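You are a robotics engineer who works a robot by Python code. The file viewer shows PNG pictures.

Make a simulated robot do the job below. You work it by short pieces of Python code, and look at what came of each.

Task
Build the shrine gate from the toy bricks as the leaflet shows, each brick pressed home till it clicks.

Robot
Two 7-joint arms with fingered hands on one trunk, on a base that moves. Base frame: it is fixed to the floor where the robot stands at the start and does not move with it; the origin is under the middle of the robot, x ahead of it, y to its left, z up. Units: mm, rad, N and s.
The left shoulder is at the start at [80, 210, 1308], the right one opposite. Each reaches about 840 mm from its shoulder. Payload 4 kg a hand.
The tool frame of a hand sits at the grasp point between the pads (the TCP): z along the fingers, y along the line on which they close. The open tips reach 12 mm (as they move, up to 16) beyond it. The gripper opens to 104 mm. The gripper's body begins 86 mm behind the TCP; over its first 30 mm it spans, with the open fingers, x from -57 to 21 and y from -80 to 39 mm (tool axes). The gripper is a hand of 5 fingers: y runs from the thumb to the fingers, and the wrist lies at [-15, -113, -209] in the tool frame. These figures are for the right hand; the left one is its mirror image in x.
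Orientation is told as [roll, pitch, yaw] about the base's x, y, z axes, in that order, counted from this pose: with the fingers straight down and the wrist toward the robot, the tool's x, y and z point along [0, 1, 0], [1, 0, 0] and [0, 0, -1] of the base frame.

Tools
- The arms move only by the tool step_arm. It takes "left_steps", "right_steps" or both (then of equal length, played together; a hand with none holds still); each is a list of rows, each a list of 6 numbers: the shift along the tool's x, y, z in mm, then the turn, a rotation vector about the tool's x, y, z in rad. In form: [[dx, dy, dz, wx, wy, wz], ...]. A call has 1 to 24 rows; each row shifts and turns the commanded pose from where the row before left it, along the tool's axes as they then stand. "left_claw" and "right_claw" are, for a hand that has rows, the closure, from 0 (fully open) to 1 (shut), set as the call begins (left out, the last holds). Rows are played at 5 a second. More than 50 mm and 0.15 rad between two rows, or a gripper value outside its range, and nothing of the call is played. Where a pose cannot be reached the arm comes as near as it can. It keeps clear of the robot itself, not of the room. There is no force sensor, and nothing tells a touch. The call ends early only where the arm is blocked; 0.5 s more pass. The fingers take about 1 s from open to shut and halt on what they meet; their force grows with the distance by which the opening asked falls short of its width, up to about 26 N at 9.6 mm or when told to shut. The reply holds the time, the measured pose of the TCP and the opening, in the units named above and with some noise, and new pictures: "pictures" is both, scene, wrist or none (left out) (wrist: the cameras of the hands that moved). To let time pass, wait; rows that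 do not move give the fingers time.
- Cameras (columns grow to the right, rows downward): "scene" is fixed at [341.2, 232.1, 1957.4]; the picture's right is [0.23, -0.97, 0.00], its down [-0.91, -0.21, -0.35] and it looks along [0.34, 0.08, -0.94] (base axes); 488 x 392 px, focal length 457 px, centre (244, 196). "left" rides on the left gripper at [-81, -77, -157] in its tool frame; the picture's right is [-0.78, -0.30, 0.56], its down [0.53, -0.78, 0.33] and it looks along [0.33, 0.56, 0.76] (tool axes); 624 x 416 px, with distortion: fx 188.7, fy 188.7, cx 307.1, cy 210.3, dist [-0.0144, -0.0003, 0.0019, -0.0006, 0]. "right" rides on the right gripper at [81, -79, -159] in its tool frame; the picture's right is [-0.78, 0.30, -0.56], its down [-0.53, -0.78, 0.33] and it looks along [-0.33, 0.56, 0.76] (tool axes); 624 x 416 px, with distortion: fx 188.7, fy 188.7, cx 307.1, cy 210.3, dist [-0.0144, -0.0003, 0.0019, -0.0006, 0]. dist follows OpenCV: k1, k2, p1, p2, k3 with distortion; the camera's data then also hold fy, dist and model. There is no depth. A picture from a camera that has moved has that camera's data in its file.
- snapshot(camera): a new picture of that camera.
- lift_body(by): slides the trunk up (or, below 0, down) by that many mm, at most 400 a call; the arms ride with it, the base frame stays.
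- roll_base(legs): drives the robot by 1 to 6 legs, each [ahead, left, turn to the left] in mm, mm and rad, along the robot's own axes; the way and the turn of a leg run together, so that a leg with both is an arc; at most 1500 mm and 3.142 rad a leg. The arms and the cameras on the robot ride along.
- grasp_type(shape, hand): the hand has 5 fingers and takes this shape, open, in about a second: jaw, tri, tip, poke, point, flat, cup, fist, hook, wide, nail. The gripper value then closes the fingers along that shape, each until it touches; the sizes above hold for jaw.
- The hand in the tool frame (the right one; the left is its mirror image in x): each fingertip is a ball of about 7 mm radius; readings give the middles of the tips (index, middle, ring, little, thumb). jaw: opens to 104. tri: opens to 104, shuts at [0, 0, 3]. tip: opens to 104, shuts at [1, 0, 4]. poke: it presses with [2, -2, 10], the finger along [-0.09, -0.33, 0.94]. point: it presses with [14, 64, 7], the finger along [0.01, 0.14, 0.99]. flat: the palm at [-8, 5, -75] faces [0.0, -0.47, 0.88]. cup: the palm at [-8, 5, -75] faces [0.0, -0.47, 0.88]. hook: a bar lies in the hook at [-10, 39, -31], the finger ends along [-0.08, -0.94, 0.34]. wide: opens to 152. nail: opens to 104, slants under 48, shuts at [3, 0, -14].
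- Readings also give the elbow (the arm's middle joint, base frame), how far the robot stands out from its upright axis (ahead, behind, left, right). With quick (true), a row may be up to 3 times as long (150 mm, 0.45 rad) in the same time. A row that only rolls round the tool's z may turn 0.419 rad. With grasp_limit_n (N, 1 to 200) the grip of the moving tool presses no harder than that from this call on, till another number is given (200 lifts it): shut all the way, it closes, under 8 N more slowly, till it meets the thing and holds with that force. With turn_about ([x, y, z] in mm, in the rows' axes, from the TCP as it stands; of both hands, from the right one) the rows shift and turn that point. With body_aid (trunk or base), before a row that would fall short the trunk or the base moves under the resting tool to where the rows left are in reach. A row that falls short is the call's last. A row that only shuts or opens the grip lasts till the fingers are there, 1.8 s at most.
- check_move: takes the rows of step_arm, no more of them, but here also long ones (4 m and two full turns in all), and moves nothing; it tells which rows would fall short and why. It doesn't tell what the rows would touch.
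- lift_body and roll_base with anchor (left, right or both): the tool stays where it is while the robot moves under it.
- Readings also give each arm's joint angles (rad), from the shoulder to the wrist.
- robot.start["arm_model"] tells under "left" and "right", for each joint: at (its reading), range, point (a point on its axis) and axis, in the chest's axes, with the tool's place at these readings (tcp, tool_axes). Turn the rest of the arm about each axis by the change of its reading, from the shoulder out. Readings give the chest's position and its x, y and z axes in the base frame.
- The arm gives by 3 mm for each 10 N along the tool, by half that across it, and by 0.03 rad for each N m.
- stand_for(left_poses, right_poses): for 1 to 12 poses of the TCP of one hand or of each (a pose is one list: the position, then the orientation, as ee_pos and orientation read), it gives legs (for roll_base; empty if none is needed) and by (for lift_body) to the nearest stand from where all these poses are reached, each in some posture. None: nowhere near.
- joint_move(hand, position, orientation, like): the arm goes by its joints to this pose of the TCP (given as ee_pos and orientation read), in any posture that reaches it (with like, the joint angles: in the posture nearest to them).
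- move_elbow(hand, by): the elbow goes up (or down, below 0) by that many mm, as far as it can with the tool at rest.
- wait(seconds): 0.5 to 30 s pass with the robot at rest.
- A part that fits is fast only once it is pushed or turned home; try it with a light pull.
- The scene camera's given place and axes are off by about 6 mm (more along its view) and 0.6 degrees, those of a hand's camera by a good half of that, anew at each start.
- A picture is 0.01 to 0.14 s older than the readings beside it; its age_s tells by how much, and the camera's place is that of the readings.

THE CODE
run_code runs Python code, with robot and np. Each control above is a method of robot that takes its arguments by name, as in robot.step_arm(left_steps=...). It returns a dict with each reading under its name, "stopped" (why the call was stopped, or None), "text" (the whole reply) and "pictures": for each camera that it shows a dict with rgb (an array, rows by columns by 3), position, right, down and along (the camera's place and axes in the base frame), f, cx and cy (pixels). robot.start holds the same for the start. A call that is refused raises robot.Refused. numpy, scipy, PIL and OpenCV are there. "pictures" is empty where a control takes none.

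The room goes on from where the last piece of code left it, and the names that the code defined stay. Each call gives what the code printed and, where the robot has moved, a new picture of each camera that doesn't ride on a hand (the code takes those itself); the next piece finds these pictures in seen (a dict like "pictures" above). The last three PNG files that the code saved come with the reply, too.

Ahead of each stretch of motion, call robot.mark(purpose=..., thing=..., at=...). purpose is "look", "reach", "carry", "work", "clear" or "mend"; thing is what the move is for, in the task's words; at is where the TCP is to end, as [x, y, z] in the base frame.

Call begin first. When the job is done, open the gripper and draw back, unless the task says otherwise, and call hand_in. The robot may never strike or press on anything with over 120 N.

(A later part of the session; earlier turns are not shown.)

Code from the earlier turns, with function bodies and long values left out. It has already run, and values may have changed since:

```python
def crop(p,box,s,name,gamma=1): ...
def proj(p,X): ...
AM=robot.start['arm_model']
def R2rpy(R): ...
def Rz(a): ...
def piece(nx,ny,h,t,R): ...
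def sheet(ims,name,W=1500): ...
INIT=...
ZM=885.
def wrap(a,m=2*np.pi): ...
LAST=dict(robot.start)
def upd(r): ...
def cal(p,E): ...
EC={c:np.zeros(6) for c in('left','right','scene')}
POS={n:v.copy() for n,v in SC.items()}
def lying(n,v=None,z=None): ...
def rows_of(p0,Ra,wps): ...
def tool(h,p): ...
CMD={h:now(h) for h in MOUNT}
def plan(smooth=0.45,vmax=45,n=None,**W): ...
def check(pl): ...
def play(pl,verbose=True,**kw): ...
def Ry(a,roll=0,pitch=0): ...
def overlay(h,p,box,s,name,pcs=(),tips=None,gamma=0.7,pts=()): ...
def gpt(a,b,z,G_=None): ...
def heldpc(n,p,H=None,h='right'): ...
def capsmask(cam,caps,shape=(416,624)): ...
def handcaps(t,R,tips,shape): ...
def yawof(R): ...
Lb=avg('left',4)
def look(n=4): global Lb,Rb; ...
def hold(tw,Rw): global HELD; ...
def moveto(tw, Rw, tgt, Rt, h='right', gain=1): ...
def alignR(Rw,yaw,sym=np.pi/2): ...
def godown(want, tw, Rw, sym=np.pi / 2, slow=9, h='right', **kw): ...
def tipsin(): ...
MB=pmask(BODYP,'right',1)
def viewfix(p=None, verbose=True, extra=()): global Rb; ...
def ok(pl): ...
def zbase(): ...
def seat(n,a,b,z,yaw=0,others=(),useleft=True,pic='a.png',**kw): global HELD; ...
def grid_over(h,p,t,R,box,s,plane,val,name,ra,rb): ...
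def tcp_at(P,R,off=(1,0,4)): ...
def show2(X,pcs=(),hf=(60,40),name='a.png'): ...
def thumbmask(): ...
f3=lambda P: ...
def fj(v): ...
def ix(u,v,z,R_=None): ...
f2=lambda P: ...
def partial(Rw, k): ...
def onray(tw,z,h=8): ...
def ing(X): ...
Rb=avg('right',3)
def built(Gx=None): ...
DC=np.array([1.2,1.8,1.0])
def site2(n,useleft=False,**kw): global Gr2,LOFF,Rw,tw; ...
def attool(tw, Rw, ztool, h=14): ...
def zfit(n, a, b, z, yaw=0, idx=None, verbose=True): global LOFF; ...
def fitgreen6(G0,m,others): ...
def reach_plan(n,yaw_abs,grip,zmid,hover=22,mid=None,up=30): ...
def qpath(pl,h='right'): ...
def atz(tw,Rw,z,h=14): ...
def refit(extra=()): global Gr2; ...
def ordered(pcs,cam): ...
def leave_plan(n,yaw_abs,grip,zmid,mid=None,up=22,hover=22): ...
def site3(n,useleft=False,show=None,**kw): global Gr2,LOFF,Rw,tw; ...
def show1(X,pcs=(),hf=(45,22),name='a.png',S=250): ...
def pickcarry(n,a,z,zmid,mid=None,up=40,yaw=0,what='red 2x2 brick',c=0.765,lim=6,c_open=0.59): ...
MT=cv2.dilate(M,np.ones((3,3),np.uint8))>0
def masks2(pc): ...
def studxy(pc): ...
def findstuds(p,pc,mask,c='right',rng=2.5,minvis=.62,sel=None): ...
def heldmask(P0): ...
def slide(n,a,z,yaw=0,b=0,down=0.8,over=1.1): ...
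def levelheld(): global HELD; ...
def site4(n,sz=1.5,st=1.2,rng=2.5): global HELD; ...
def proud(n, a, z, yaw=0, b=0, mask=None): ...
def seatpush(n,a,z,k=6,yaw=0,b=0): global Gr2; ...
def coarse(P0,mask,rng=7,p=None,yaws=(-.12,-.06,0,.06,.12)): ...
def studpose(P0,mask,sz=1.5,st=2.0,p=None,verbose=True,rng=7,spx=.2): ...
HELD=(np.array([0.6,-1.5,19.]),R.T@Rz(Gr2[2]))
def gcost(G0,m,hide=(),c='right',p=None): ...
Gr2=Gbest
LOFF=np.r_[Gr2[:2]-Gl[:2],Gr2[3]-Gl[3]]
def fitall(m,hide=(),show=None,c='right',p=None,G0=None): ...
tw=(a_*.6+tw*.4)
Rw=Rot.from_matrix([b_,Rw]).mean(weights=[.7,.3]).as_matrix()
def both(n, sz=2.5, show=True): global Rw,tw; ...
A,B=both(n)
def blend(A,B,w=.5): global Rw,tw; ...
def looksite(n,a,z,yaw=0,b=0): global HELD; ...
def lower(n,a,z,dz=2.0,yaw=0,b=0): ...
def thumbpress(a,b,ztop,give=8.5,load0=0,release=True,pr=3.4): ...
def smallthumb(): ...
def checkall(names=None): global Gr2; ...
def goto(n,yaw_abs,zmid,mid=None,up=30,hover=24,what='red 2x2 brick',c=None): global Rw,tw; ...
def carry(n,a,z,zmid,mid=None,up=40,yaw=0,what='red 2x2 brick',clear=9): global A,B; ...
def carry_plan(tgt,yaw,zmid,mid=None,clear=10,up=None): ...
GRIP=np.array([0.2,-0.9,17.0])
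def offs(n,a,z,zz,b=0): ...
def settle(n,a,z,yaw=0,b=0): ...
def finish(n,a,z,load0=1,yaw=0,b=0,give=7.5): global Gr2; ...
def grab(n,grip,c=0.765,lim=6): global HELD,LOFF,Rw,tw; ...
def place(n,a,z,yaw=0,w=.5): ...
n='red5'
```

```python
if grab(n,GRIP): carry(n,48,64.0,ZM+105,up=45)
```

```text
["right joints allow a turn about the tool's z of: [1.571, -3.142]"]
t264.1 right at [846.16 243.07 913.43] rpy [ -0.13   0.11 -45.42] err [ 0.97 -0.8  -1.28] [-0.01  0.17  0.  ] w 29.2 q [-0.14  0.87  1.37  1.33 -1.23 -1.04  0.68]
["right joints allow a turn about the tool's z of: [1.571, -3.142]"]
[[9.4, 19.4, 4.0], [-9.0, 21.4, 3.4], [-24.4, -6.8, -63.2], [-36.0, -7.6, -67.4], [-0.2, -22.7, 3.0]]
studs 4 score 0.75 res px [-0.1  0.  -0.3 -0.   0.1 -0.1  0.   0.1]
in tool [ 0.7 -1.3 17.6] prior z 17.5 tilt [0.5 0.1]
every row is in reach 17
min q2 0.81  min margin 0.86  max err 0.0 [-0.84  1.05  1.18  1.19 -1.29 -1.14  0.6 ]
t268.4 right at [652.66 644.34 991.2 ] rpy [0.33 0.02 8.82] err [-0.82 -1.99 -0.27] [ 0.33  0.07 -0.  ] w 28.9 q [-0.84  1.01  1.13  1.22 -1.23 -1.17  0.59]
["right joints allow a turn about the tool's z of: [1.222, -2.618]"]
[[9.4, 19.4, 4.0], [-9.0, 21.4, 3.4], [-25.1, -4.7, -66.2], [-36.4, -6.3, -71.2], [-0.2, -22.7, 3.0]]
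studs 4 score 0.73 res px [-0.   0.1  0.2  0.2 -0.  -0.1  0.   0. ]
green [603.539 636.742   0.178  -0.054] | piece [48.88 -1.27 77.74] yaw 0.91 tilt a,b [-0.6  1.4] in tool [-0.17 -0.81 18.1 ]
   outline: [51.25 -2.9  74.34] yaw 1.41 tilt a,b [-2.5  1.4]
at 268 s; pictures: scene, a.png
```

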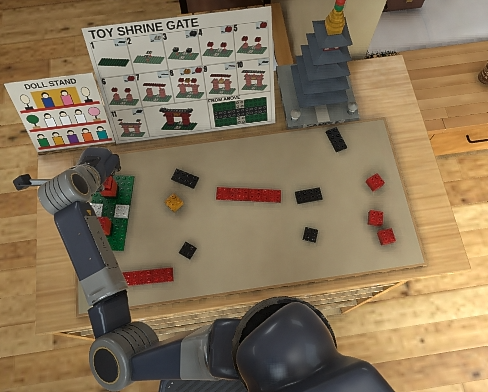

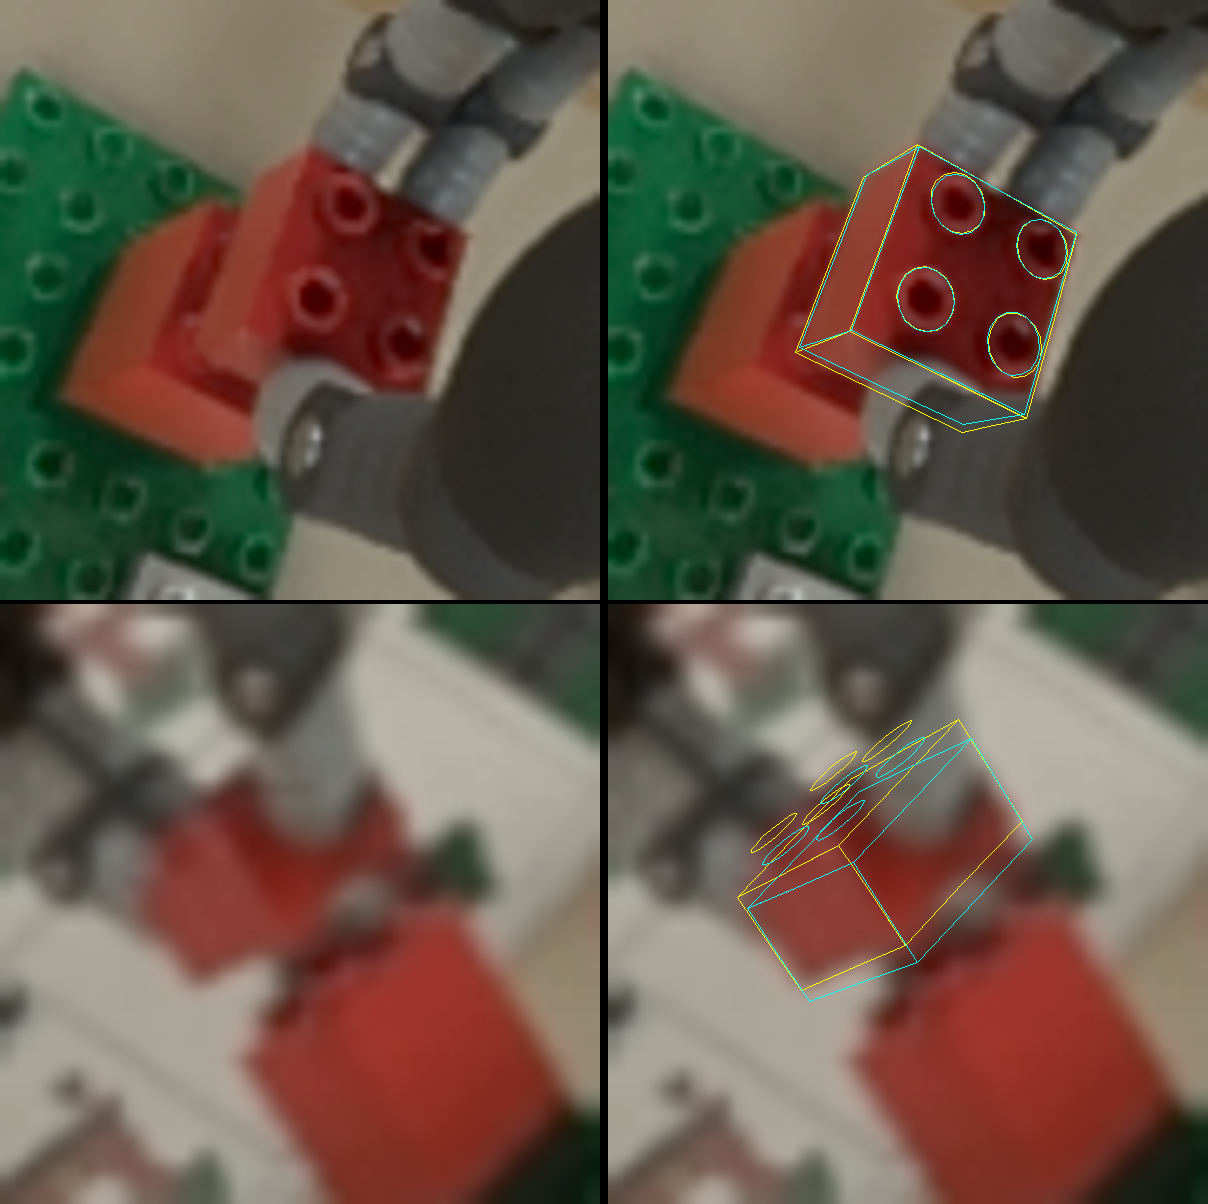

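```python
tw_=attool(A[0],A[1],17.6,h=23.7); top=tw_+A[1][:,2]*23.7; Rl=partial(A[1],np.array([.4,.4])); A=(top-Rl[:,2]*23.7,Rl); print(ing(A[0]))
place(n,48,64.0,w=0)
```

```text
[48.49 -0.66 78.23]
t269.8 right at [653.82 645.81 980.4 ] rpy [ 0.84 -0.14  7.92] err [ 0.84 -0.91  1.38] [ 0.34 -0.35  0.  ] w 27.8 q [-0.83  0.99  1.13  1.2  -1.22 -1.15  0.63]
["right joints allow a turn about the tool's z of: [1.047, -2.618]"]
[[9.4, 19.4, 4.0], [-8.7, 22.6, 3.6], [-25.1, -4.7, -66.2], [-36.4, -6.3, -71.2], [-0.2, -22.7, 3.0]]
studs 4 score 0.72 res px [-0.1 -0.   0.2  0.1  0.1 -0.  -0.   0.1]
green [603.976 637.748   0.179  -0.959] | piece [49.68 -1.22 68.49] yaw 0.14 tilt a,b [0.1 0.3] in tool [-0.58 -0.83 17.44]
 if 2.8 proud: [ 2.5  -2.08] if 4.5 proud: [ 1.68 -1.22]
t270.6 right at [651.94 645.25 979.31] rpy [0.79 0.06 7.7 ] err [ 1.09 -2.5   0.99] [ 0.26 -0.16 -0.07] w 29.4 q [-0.83  0.99  1.13  1.2  -1.23 -1.15  0.64]
["right joints allow a turn about the tool's z of: [1.047, -2.618]"]
[[9.0, 21.2, 4.2], [-8.7, 22.6, 3.6], [-25.1, -4.7, -66.2], [-36.4, -6.3, -71.2], [0.9, -21.1, 1.3]]
studs 4 score 0.73 res px [-0.   0.   0.2 -0.3  0.   0.  -0.   0. ]
green [602.927 636.844   0.178  -1.299] | piece [49.86 -0.69 67.99] yaw -0.15 tilt a,b [ 0.  -0.1] in tool [-0.53  0.16 17.2 ]
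 if 2.8 proud: [ 2.44 -1.3 ] if 4.5 proud: [ 1.61 -0.43]
t271.5 right at [650.7  646.29 979.46] rpy [ 0.71 -0.05  7.65] err [ 1.74 -1.65  1.84] [ 0.2  -0.28 -0.28] w 29.6 q [-0.84  0.99  1.13  1.2  -1.23 -1.16  0.64]
["right joints allow a turn about the tool's z of: [1.047, -2.618]"]
[[9.0, 21.2, 4.2], [-8.7, 22.6, 3.6], [-25.1, -4.7, -66.2], [-36.4, -6.3, -71.2], [0.9, -21.1, 1.3]]
studs 4 score 0.74 res px [-0.1 -0.1  0.1  0.3  0.1  0.1 -0.1 -0. ]
green [603.998 637.418   0.176  -0.356] | piece [47.4   0.63 67.46] yaw -1.15 tilt a,b [0.2 0.1] in tool [-0.17 -0.16 16.95]
 if 2.8 proud: [-0.28  0.29] if 4.5 proud: [-1.11  1.16]
t272.2 right at [652.05 646.28 977.93] rpy [ 0.85 -0.23  7.8 ] err [ 3.09 -1.67  3.81] [ 0.36 -0.44 -0.12] w 29.6 q [-0.84  0.99  1.13  1.19 -1.23 -1.15  0.65]
["right joints allow a turn about the tool's z of: [1.047, -2.618]"]
[[9.0, 21.2, 4.2], [-8.7, 22.6, 3.6], [-25.1, -4.7, -66.2], [-36.4, -6.3, -71.2], [0.9, -21.1, 1.3]]
[605.437 636.736   0.178  -0.388] went down 1.5 of 3.5
red5 proud 1.17 from 4 studs; rest px [0.18 0.44] spread 0.16
t275.3 right at [679.92 649.41 989.12] rpy [0.18 0.53 7.91] err [ 0.99 -1.46 11.21] [ 0.11  0.55 -0.02] w 44.2 q [-0.73  1.05  1.12  1.1  -1.24 -1.14  0.61]
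["right joints allow a turn about the tool's z of: [1.047, -2.443]"]
[[9.0, 29.0, 3.6], [-7.8, 29.2, 4.0], [-24.8, -7.3, -55.4], [-36.7, -8.0, -61.8], [0.3, -29.4, 3.3]]
[603.511 635.723   0.174  -0.786] thumb [48.22  1.61 91.47] over the seated top 8.3 give 12.0
red5 proud -0.40 from 1 studs; rest px [-0.02 -0.15] spread 0.00
at 275 s; pictures: scene, a.png
```

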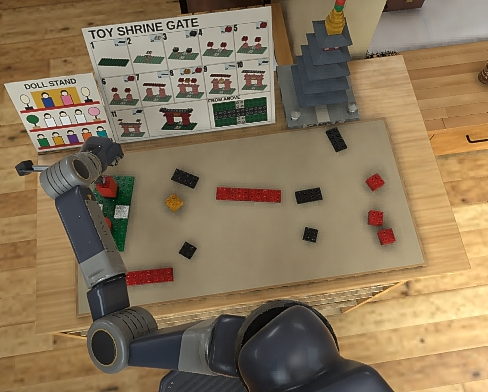

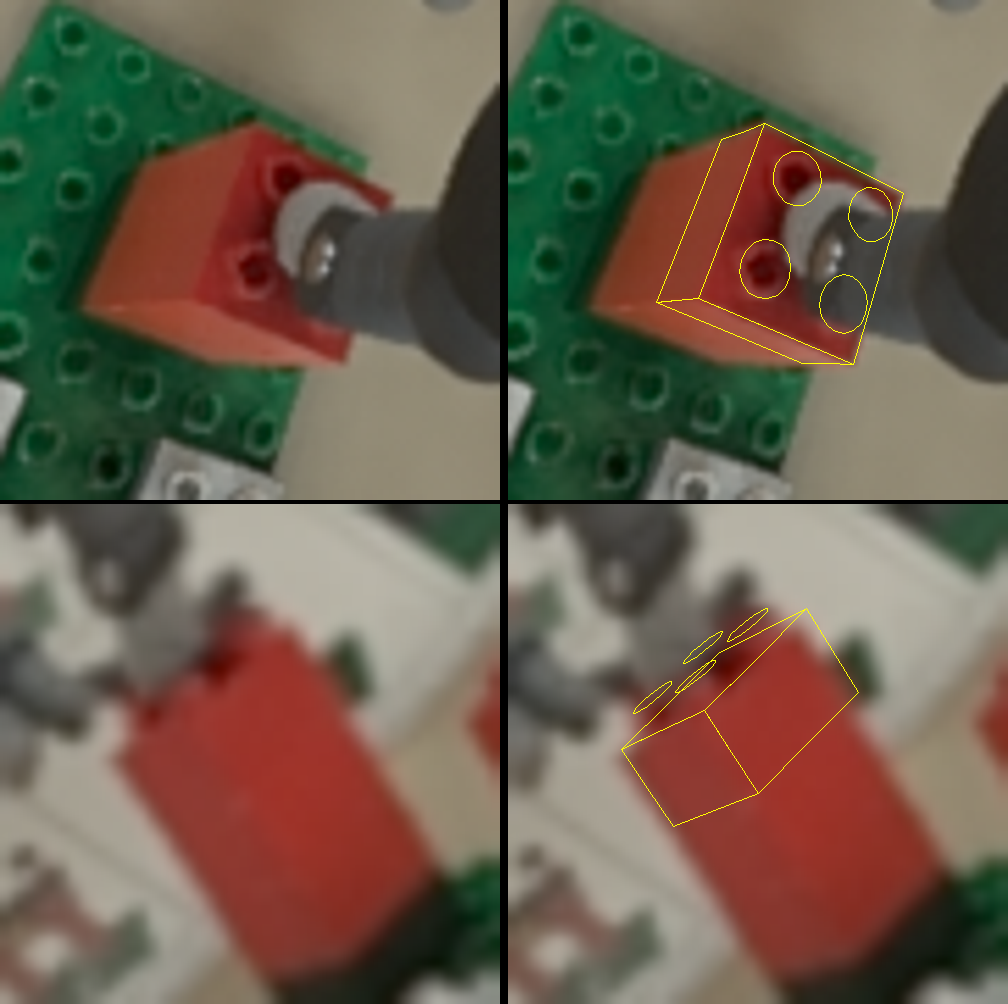

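```python
n='red6'
goto(n,-44.9,ZM+110,up=32)
```

```text
every row is in reach 20
min q2 0.76  min margin 0.74  max err 0.0 [ 0.4   0.76  1.24  1.47 -0.74 -1.08  0.03]
t280.4 right at [830.41  19.3  933.38] rpy [ -0.34   0.15 -44.83] err [ 1.36  1.13 -4.03] [-0.13  0.35  0.09] w 43.1 q [ 0.37  0.84  1.37  1.46 -0.79 -1.   -0.06]
["right joints allow a turn about the tool's z of: [1.92, -2.618]"]
red6 at [826.79  18.59 895.02] normal [-0. -0.] yaw 45.35 moved [-0.56  1.44 -0.39] [ 0.  -0.   0.3] rms [4.5] sd [0.08 0.21 0.33] [213, 210, 210]
in tool [-2.83 -1.97 38.38]
tips in piece [array([ 12. , -31.1,  34.6]), array([ -4.8, -31.2,  34.3]), array([ 3.5, 28.3, 35.1])]
at 280 s; pictures: scene, a.png
```

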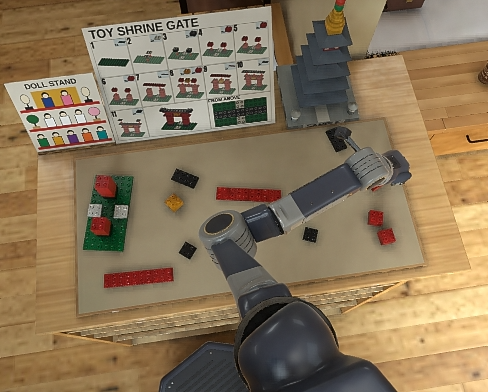

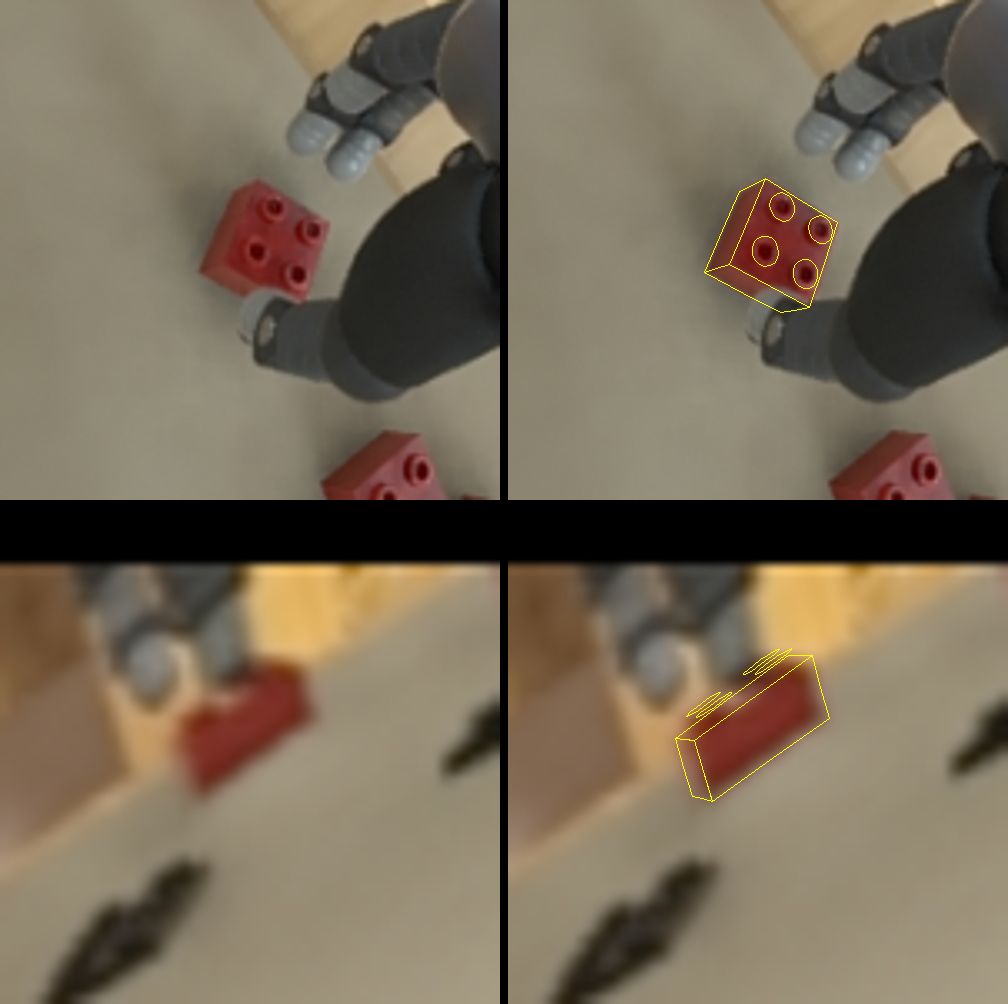

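```python
if grab(n,GRIP): carry(n,-48,64.0,ZM+110,up=45)
```

```text
["right joints allow a turn about the tool's z of: [1.92, -2.443]"]
t283.1 right at [826.85  17.16 912.63] rpy [ -0.29   0.14 -44.77] err [ 0.93  0.47 -3.42] [-0.11  0.3  -0.04] w 28.0 q [ 0.37  0.82  1.4   1.43 -0.77 -0.95 -0.05]
["right joints allow a turn about the tool's z of: [1.92, -2.443]"]
[[8.7, 21.3, 4.8], [-8.6, 20.9, 4.1], [-23.8, -7.1, -63.3], [-36.0, -7.8, -67.9], [0.2, -22.0, 2.6]]
studs 4 score 0.74 res px [-0.1  0.  -0.  -0.1  0.   0.   0.  -0. ]
in tool [ 0.1 -0.4 17.1] prior z 17.3 tilt [-0.   0.3]
every row is in reach 22
min q2 0.70  min margin 0.51  max err 0.0 [-1.17  0.97  1.23  1.42 -1.3  -1.24  0.67]
t288.6 right at [554.93 626.78 990.87] rpy [ 0.33  0.12 10.4 ] err [-2.89 -2.38 -0.17] [0.3  0.18 0.13] w 28.2 q [-1.18  0.99  1.28  1.44 -1.31 -1.2   0.64]
["right joints allow a turn about the tool's z of: [1.92, -3.665]"]
[[8.7, 21.3, 4.8], [-8.6, 20.9, 4.1], [-25.1, -5.3, -65.4], [-36.7, -5.0, -69.8], [0.2, -22.0, 2.6]]
studs 4 score 0.73 res px [ 0.  -0.   0.1  0.   0.   0.1 -0.  -0. ]
green [601.203 636.295   0.188  -0.608] | piece [-47.79   0.05  78.93] yaw 0.19 tilt a,b [ 0.5 -1.2] in tool [ 0.65 -0.52 17.14]
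   outline: [-48.29   0.46  80.09] yaw 0.20 tilt a,b [ 0.2 -1.4]
at 289 s; pictures: scene, a.png
```

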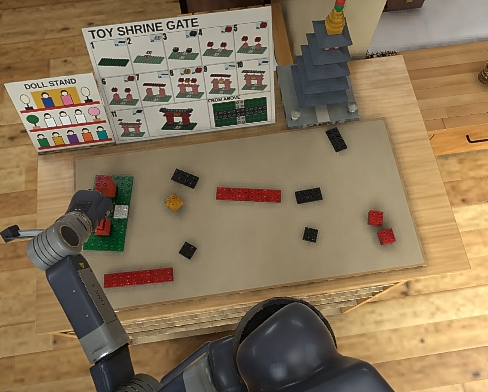

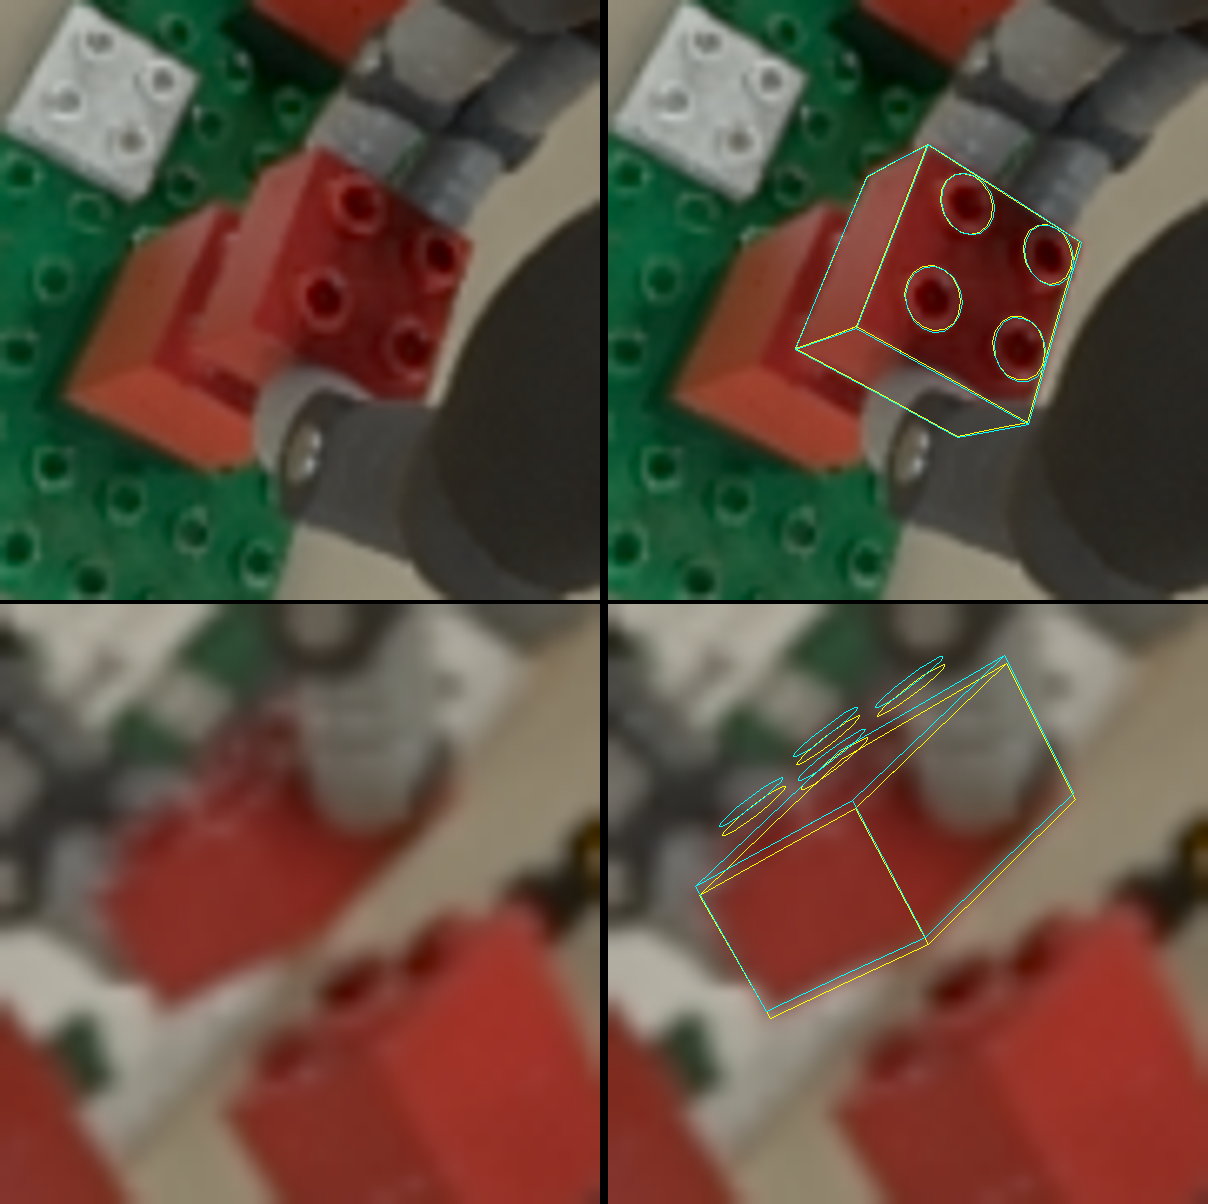

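```python
place(n,-48,64.0,w=.4)
```

```text
t289.9 right at [557.44 627.8  980.01] rpy [-1.08 -0.39 10.34] err [-0.22 -1.48  2.55] [0.17 0.06 0.26] w 28.0 q [-1.18  0.97  1.28  1.41 -1.32 -1.2   0.67]
["right joints allow a turn about the tool's z of: [1.745, -3.491]"]
[[9.2, 19.6, 3.6], [-8.6, 20.9, 4.1], [-25.1, -5.3, -65.4], [-36.7, -5.0, -69.8], [0.2, -22.0, 2.6]]
studs 4 score 0.73 res px [ 0.  -0.1  0.1  0.   0.   0.1 -0.1 -0.1]
green [602.676 637.992   0.187   0.576] | piece [-47.02  -1.33  67.51] yaw -0.74 tilt a,b [ 0.1 -0.3] in tool [ 0.57 -0.79 16.5 ]
 if 2.8 proud: [ 1.35 -1.71] if 4.5 proud: [ 0.47 -0.8 ]
t290.8 right at [556.48 628.63 979.08] rpy [-1.17 -0.5  10.77] err [-0.44 -1.48  2.32] [ 0.11 -0.06 -0.06] w 28.1 q [-1.18  0.96  1.28  1.41 -1.32 -1.19  0.66]
["right joints allow a turn about the tool's z of: [1.745, -3.491]"]
[[9.2, 19.6, 3.6], [-8.6, 20.9, 4.1], [-25.1, -5.3, -65.4], [-36.7, -5.0, -69.8], [0.2, -22.0, 2.6]]
studs 4 score 0.74 res px [-0.  -0.  -0.   0.2  0.   0.1  0.  -0.1]
green [601.631 637.821   0.186  -0.108] | piece [-47.16  -0.24  68.11] yaw 0.46 tilt a,b [-0.1  0. ] in tool [ 0.76 -1.22 15.64]
 if 2.8 proud: [ 1.53 -0.94] if 4.5 proud: [ 0.64 -0.03]
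t291.6 right at [557.59 628.08 978.89] rpy [-1.2  -0.55 10.41] err [ 1.43 -1.98  2.83] [ 0.09 -0.12  0.04] w 28.1 q [-1.18  0.96  1.27  1.41 -1.33 -1.19  0.68]
["right joints allow a turn about the tool's z of: [1.745, -3.491]"]
[[9.2, 19.6, 3.6], [-9.6, 19.7, 4.1], [-25.1, -5.3, -65.4], [-36.7, -5.0, -69.8], [0.2, -22.0, 2.6]]
studs 4 score 0.74 res px [ 0.   0.   0.1 -0.1 -0.1  0.   0.  -0.1]
green [602.91  637.459   0.183  -0.194] | piece [-47.3   -0.3   68.49] yaw -0.32 tilt a,b [-0.3 -0.1] in tool [ 0.98 -1.18 15.16]
 if 2.8 proud: [ 1.58 -1.21] if 4.5 proud: [ 0.69 -0.29]
NOT CENTRED
CHECK
at 292 s; pictures: scene, a.png
```

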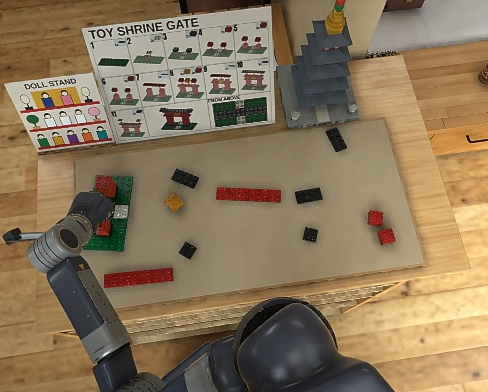

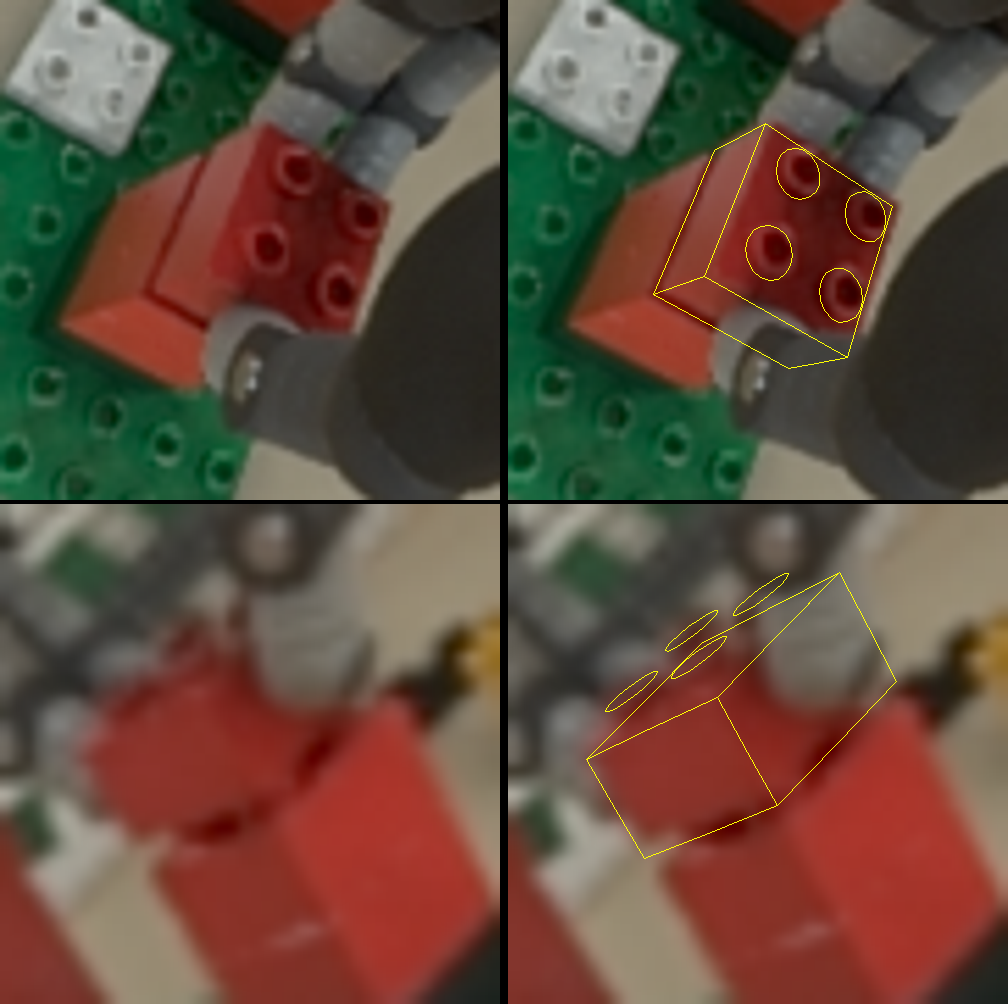

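```python
def nudge(n,a,z,yaw=0,b=0,lift=2.0,down=0.0,over=1.25):
    tw_=atz(tw,Rw,ZM+Gr2[3]+z+4.4,h=INIT[n][2]+4.5); tg=gpt(a,b,tw_[2]-down,Gr2); tg[:2]=tw_[:2]+(tg-tw_)[:2]*over
    p0,R0_=CMD['right']; p,R=moveto(tw_,Rz(yawof(Rw)),tg,alignR(Rw,Gr2[2]+yaw))
    r=play({'right':[((p0+p)/2+[0,0,lift],R),(p+[0,0,lift],R),(p,R)]}); print(r['right_fingertips'])
    looksite(n,a,z,yaw,b)
nudge(n,-48,64.0)
```

```text
t292.4 right at [557.17 627.83 978.17] rpy [-1.29 -0.5  10.79] err [ 2.   -2.49  2.1 ] [-0.01 -0.09  0.11] w 27.4 q [-1.18  0.96  1.28  1.41 -1.32 -1.19  0.67]
["right joints allow a turn about the tool's z of: [1.745, -3.491]"]
[[9.2, 19.6, 3.6], [-8.8, 19.7, 3.4], [-25.1, -5.3, -65.4], [-36.7, -5.0, -69.8], [0.5, -21.8, 3.2]]
studs 3 score 0.73 res px [ 0.   0.  -0.1  0.1  0.  -0.1]
green [603.367 637.283   0.188   0.01 ] | piece [-48.85   0.42  67.81] yaw -0.40 tilt a,b [-0.1 -0.1] in tool [ 1.44 -1.84 14.89]
 if 2.8 proud: [-0.32 -0.12] if 4.5 proud: [-1.21  0.8 ]
at 292 s; pictures: scene, a.png
```

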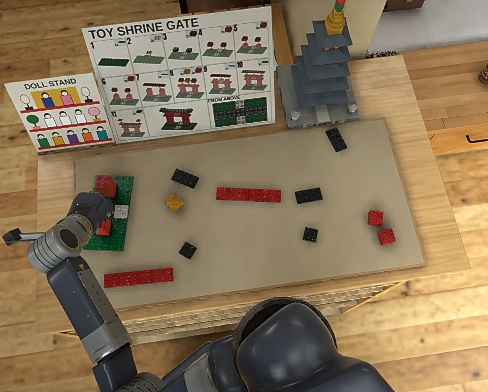

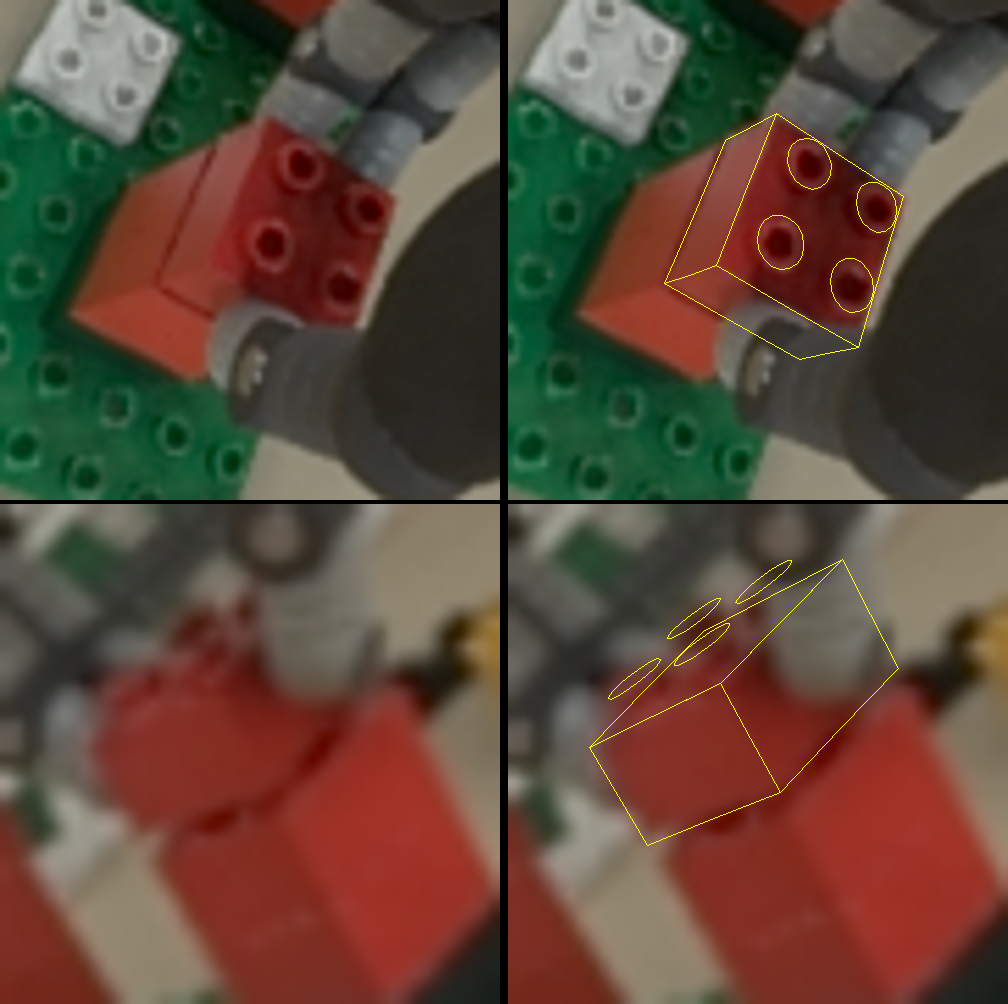

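```python
proud(n,-48,64.0); pr=finish(n,-48,64.0,load0=2.2)
```

```text
red6 proud 2.58 from 3 studs; rest px [-0.1  -0.34] spread 0.12
t295.5 right at [583.12 635.55 989.73] rpy [ 0.37  0.25 10.74] err [-0.19 -0.66  9.51] [0.31 0.32 0.05] w 43.7 q [-1.08  1.01  1.26  1.38 -1.29 -1.17  0.6 ]
["right joints allow a turn about the tool's z of: [1.571, -3.142]"]
[[9.2, 27.6, 4.4], [-8.9, 27.7, 3.7], [-25.4, -7.3, -56.2], [-36.4, -8.9, -61.9], [-0.3, -27.8, 2.8]]
[602.89  637.779   0.186  -0.234] thumb [-47.65   1.12  91.87] over the seated top 8.7 give 9.7
red6 proud 0.02 from 1 studs; rest px [-0.02 -0.11] spread 0.00
at 295 s; pictures: scene, a.png
```

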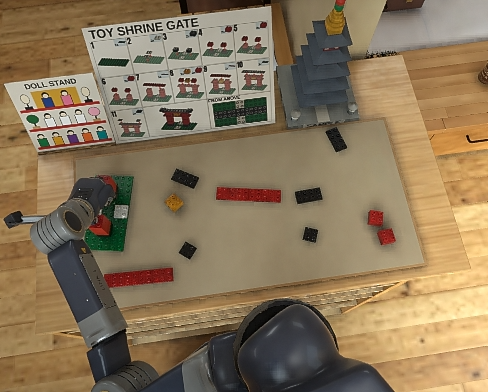

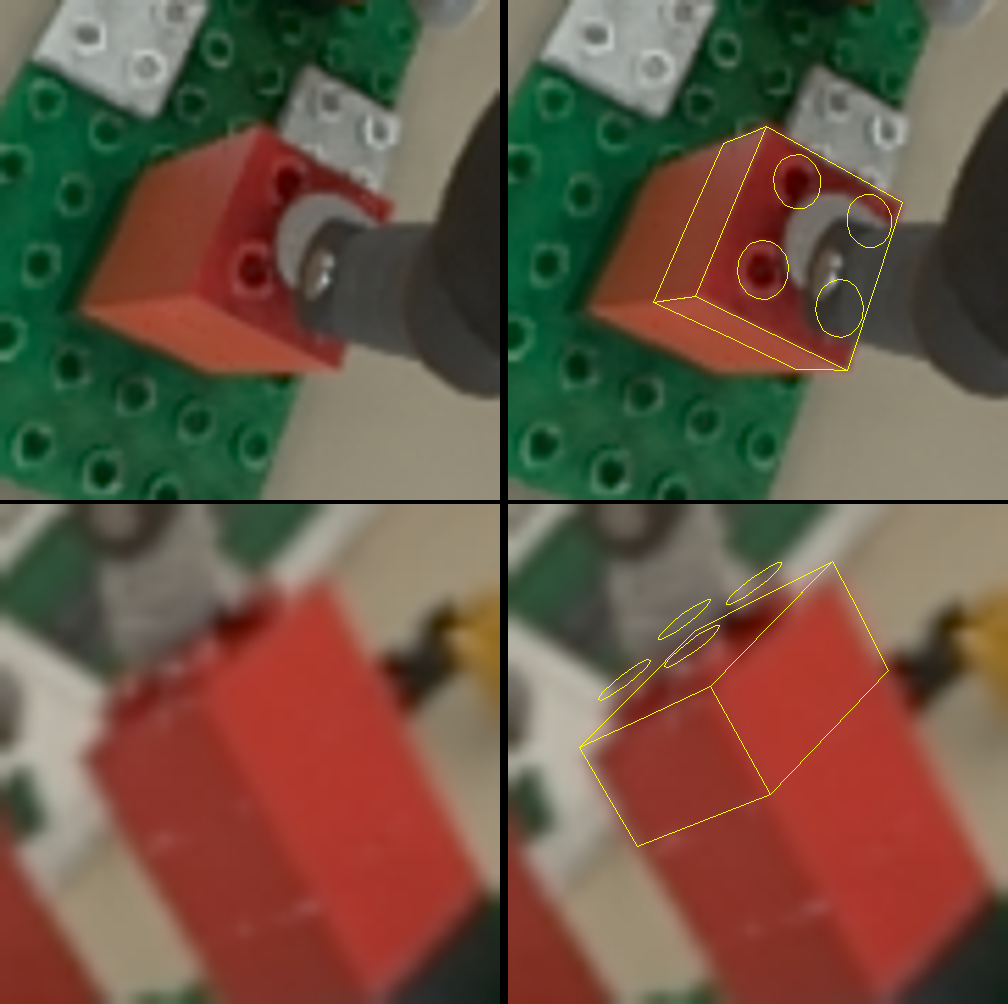

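```python
n='beam1'; NG=np.array([1.8,-0.8,-7.0]); GRIP=NG.copy()
def rise(up=36,shape=None,at=None,what=''):
    p,R=CMD['right']
    if at is not None: robot.mark(purpose='reach',thing=what,at=np.round(at).tolist())
    r=play(plan(right=[(p+[0,0,up],R,16)],smooth=0.3),verbose=False)
    if shape: r=upd(robot.grasp_type(shape=shape,hand='right'))
def reach_plan(n,yaw_abs,grip,zmid,hover=22,mid=None,up=30):
    yb=np.radians(yaw_abs); yb=yb+wrap(POS[n][2]+(np.pi/2 if INIT[n][0]>2 else 0)-yb,np.pi if INIT[n][0]>2 else np.pi/2); Rg_=Ry(yb)
    pg=np.r_[POS[n][:2],ZM]-Rg_@grip+DC; p,R=CMD['right']; y0=R2rpy(R)[2]
    d=pg-p; d[2]=0; L=np.linalg.norm(d); e=d/L
    W=[(p+[0,0,up],R,16)] if up else []
    if mid is not None: W+=[(np.r_[m_[:2],m_[3] if len(m_)>3 else zmid],Ry(m_[2])) for m_ in mid]
    else: W.append((np.r_[(p+d*.45)[:2],zmid],Ry(y0+(yb-y0)*.45)))
    W+=[(pg-e*min(20,L*.15)+[0,0,hover+26],Rg_),(pg+[0,0,hover],Rg_,18)]
    return plan(right=W),pg
rise(36,'nail',np.r_[POS[n][:2],ZM-7],'red 2x10 plate')
look(); checkall(['red5','red6'])
mid=[(520,545,np.radians(14),ZM+108)]
pl,pg=reach_plan(n,19,NG,ZM+105,hover=20,mid=mid,up=0); print(check(pl),len(pl['right'])); qpath(pl); print(AM['right']['range'])
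crop(Rb,(0,0,624,416),2.2,'a.png',0.8)
```

```text
["right joints allow a turn about the tool's z of: [1.571, -3.316]"]
green [601.211 637.857   0.181  -0.283] rms 4.2
red5 proud -0.43 from 3 studs; rest px [0.01 0.03] spread 0.12
red6 proud 0.01 from 4 studs; rest px [-0.04 -0.28] spread 0.10
every row is in reach
right fingertips at the last pose, as now bent (base frame): [[523.0, 537.0, 905.0], [469.0, 507.0, 951.0], [471.0, 491.0, 964.0], [473.0, 480.0, 970.0], [414.0, 497.0, 906.0]] 9
min q2 0.06  min margin 0.35  max err 0.0 [-0.77  0.06  0.11  1.82 -0.61 -1.62  1.11]
[[-1.8675, 1.8675], [-1.15192, 2.16421], [-2.56563, 2.56563], [0.03491, 2.56563], [-2.86234, 2.86234], [-2.00713, 2.00713], [-3.00197, 3.00197]]
at 298 s; pictures: scene, a.png
```

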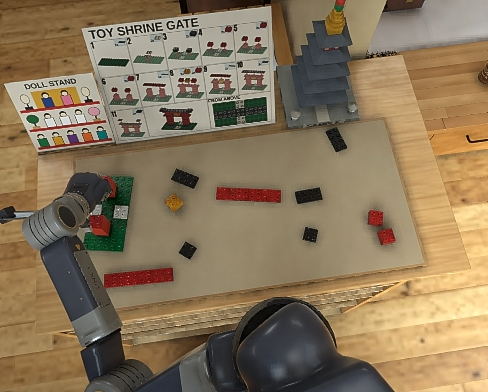

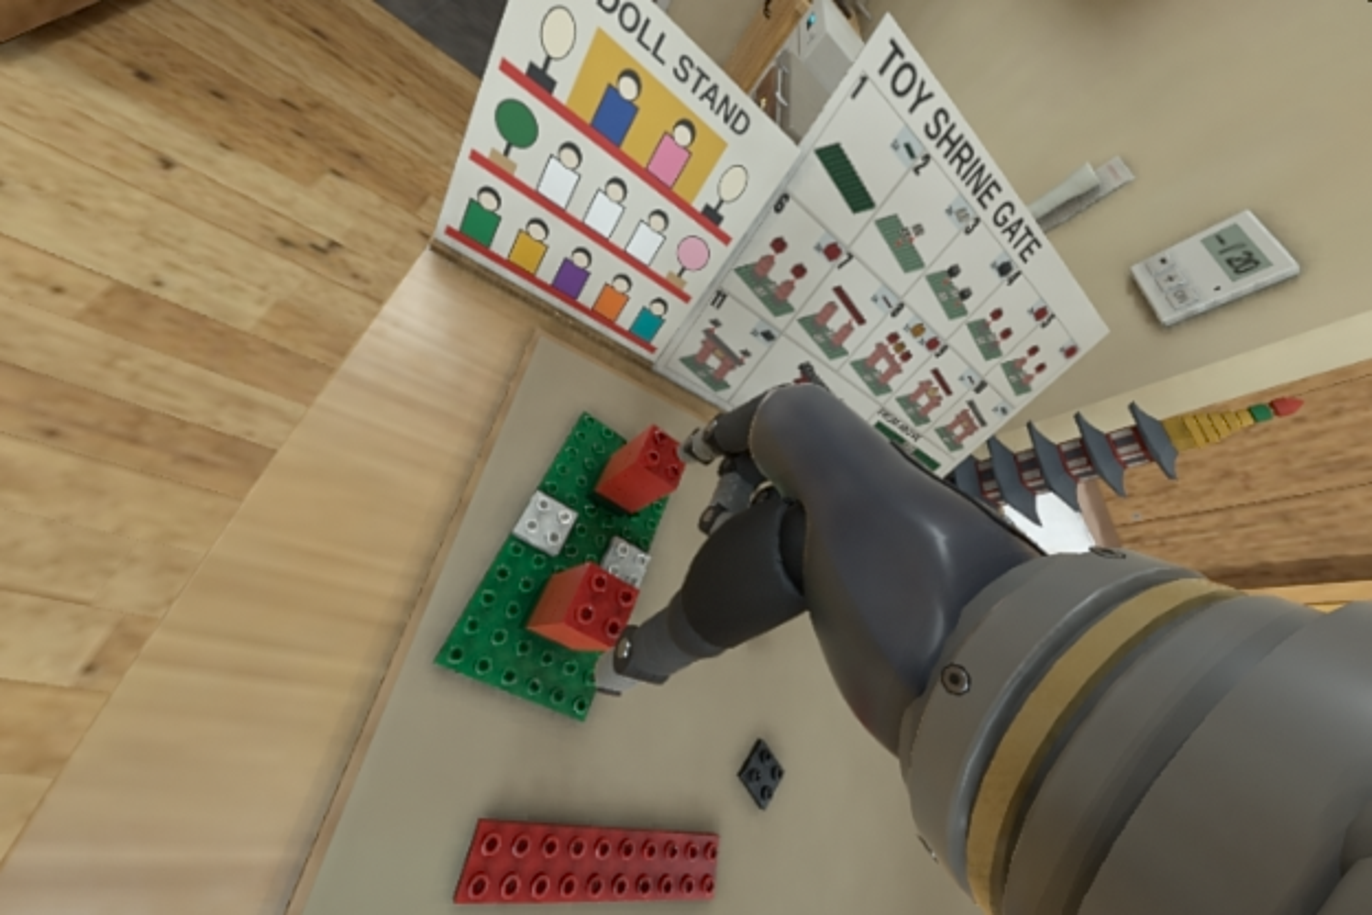

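```python
Rg_=pl['right'][-1][1]; Rh=Ry(Gr2[2]+np.pi/2); hv=gpt(0,0,ZM+83.2+4.5+10,Gr2)-Rh@NG
for midyaw in (35,50,60):
    wps=[(np.r_[mid[0][:2],mid[0][3]],Ry(mid[0][2])),(pg+[0,0,20],Rg_),(pg,Rg_),(pg+[0,0,45],Rg_),(np.array([520,560,ZM+112]),Ry(np.radians(midyaw))),(hv+[0,0,12],Rh),(hv-[0,0,14],Rh)]
    print(midyaw,robot.check_move(right_steps=rows_of(*CMD['right'],wps))['text'][:400])
```

```text
35 every row is in reach
right fingertips at the last pose, as now bent (base frame): [[591.0, 694.0, 968.0], [612.0, 636.0, 1014.0], [629.0, 636.0, 1027.0], [640.0, 636.0, 1033.0], [613.0, 580.0, 969.0]]
50 every row is in reach
right fingertips at the last pose, as now bent (base frame): [[591.0, 694.0, 968.0], [612.0, 635.0, 1014.0], [629.0, 635.0, 1027.0], [640.0, 635.0, 1033.0], [613.0, 580.0, 969.0]]
60 every row is in reach
right fingertips at the last pose, as now bent (base frame): [[591.0, 694.0, 968.0], [612.0, 636.0, 1014.0], [629.0, 635.0, 1027.0], [640.0, 635.0, 1033.0], [613.0, 580.0, 969.0]]
at 298 s; pictures: scene
```

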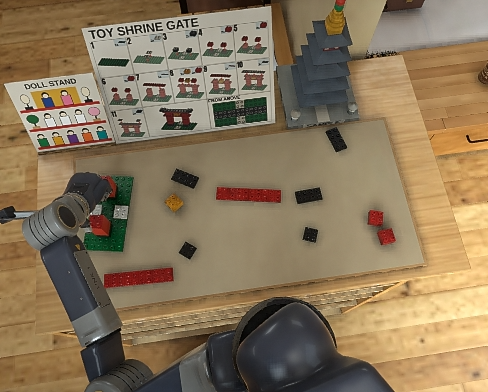

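```python
r=play(pl,right_claw=0.60); print(r['right_fingertips'])
look(); 
def nailmask():
    t,R=tool('right',Rb); T=np.array(LAST['right_fingertips']); W=lambda v:t+R@np.array(v,float)
    C=handcaps(t,R,T,'nail')+[(W(T[4]+[0,-24,-8]),W([0,-45,-60]),12),(W([0,-45,-60]),W([-3,-50,-100]),21),(W([-9,-4,-48]),W([-9,-6,-30]),9),(W([-9,-6,-30]),W([-10,20,-28]),10),(W([-25,-8,-38]),W([-27,20,-38]),10)]
    return capsmask(cal(Rb,EC['right']),C)|MB
def heldmask(P0):
    if LAST['right_shape']=='tri' and LAST['right_grip_width']<32: return MT
    if LAST['right_shape']=='nail': return nailmask()
    return masks2(P0)[0]
def locate2(n):
    global tw,Rw
    P0=lying(n); tw,Rw,S=studpose(P0,heldmask(P0),2.0,.1,rng=5); hold(tw,Rw); print(n,tw.round(2),'yaw %.2f'%np.degrees(yawof(Rw)),'in tool',HELD[0].round(2)); tipsin(); return S
S=locate2(n)
def showbig(pcs,X,hf=110,name='a.png',S=500,left=45):
    ims=[]; u=proj(cal(Rb,EC['right']),X).round().astype(int); box=(u[0]-hf,u[1]-int(hf*.7),u[0]+int(hf*.6),u[1]+int(hf*.5))
    ims.append(overlay('right',Rb,box,S*2/hf/1.6*1.1,None,pcs))
    p=dict(Lb); p['position']=p['position']+LOFF; u=proj(cal(p,EC['left']),X).round().astype(int); box=(u[0]-left,u[1]-int(left*.75),u[0]+left,u[1]+int(left*.75))
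    ims+=[overlay('left',p,box,275/left,None,[]),overlay('left',p,box,275/left,None,pcs)]
    sheet(ims,name,W=1120)
showbig([piece(*INIT[n][:3],tw,Rw)],tw)
```

```text
t300.0 right at [470.95 514.25 907.27] rpy [-0.01 -0.04 19.17] err [ 1.2  -3.78 -2.14] [ 0.   -0.04  0.06] w 42.3 q [-1.85  0.85  1.86  1.83 -1.13 -0.96  0.57]
["right joints allow a turn about the tool's z of: [2.793, -2.269]"]
[[0.4, 28.1, -13.1], [-8.9, -3.4, -47.2], [-24.8, -6.1, -55.2], [-35.9, -8.2, -62.1], [1.2, -29.2, -15.8]]
studs 11 score 0.86 res px [-0.1  0.1 -0.1  0.1  0.1  0.   0.  -0.3  0.  -0.1  0.   0. ]
beam1 [466.8  515.04 894.5 ] yaw 109.05 in tool [ 2.11 -3.67 12.77]
tips in piece [array([ -1.7, -31.8,  25.9]), array([-1. , 25.5, 28.6])]
at 300 s; pictures: scene, a.png
```

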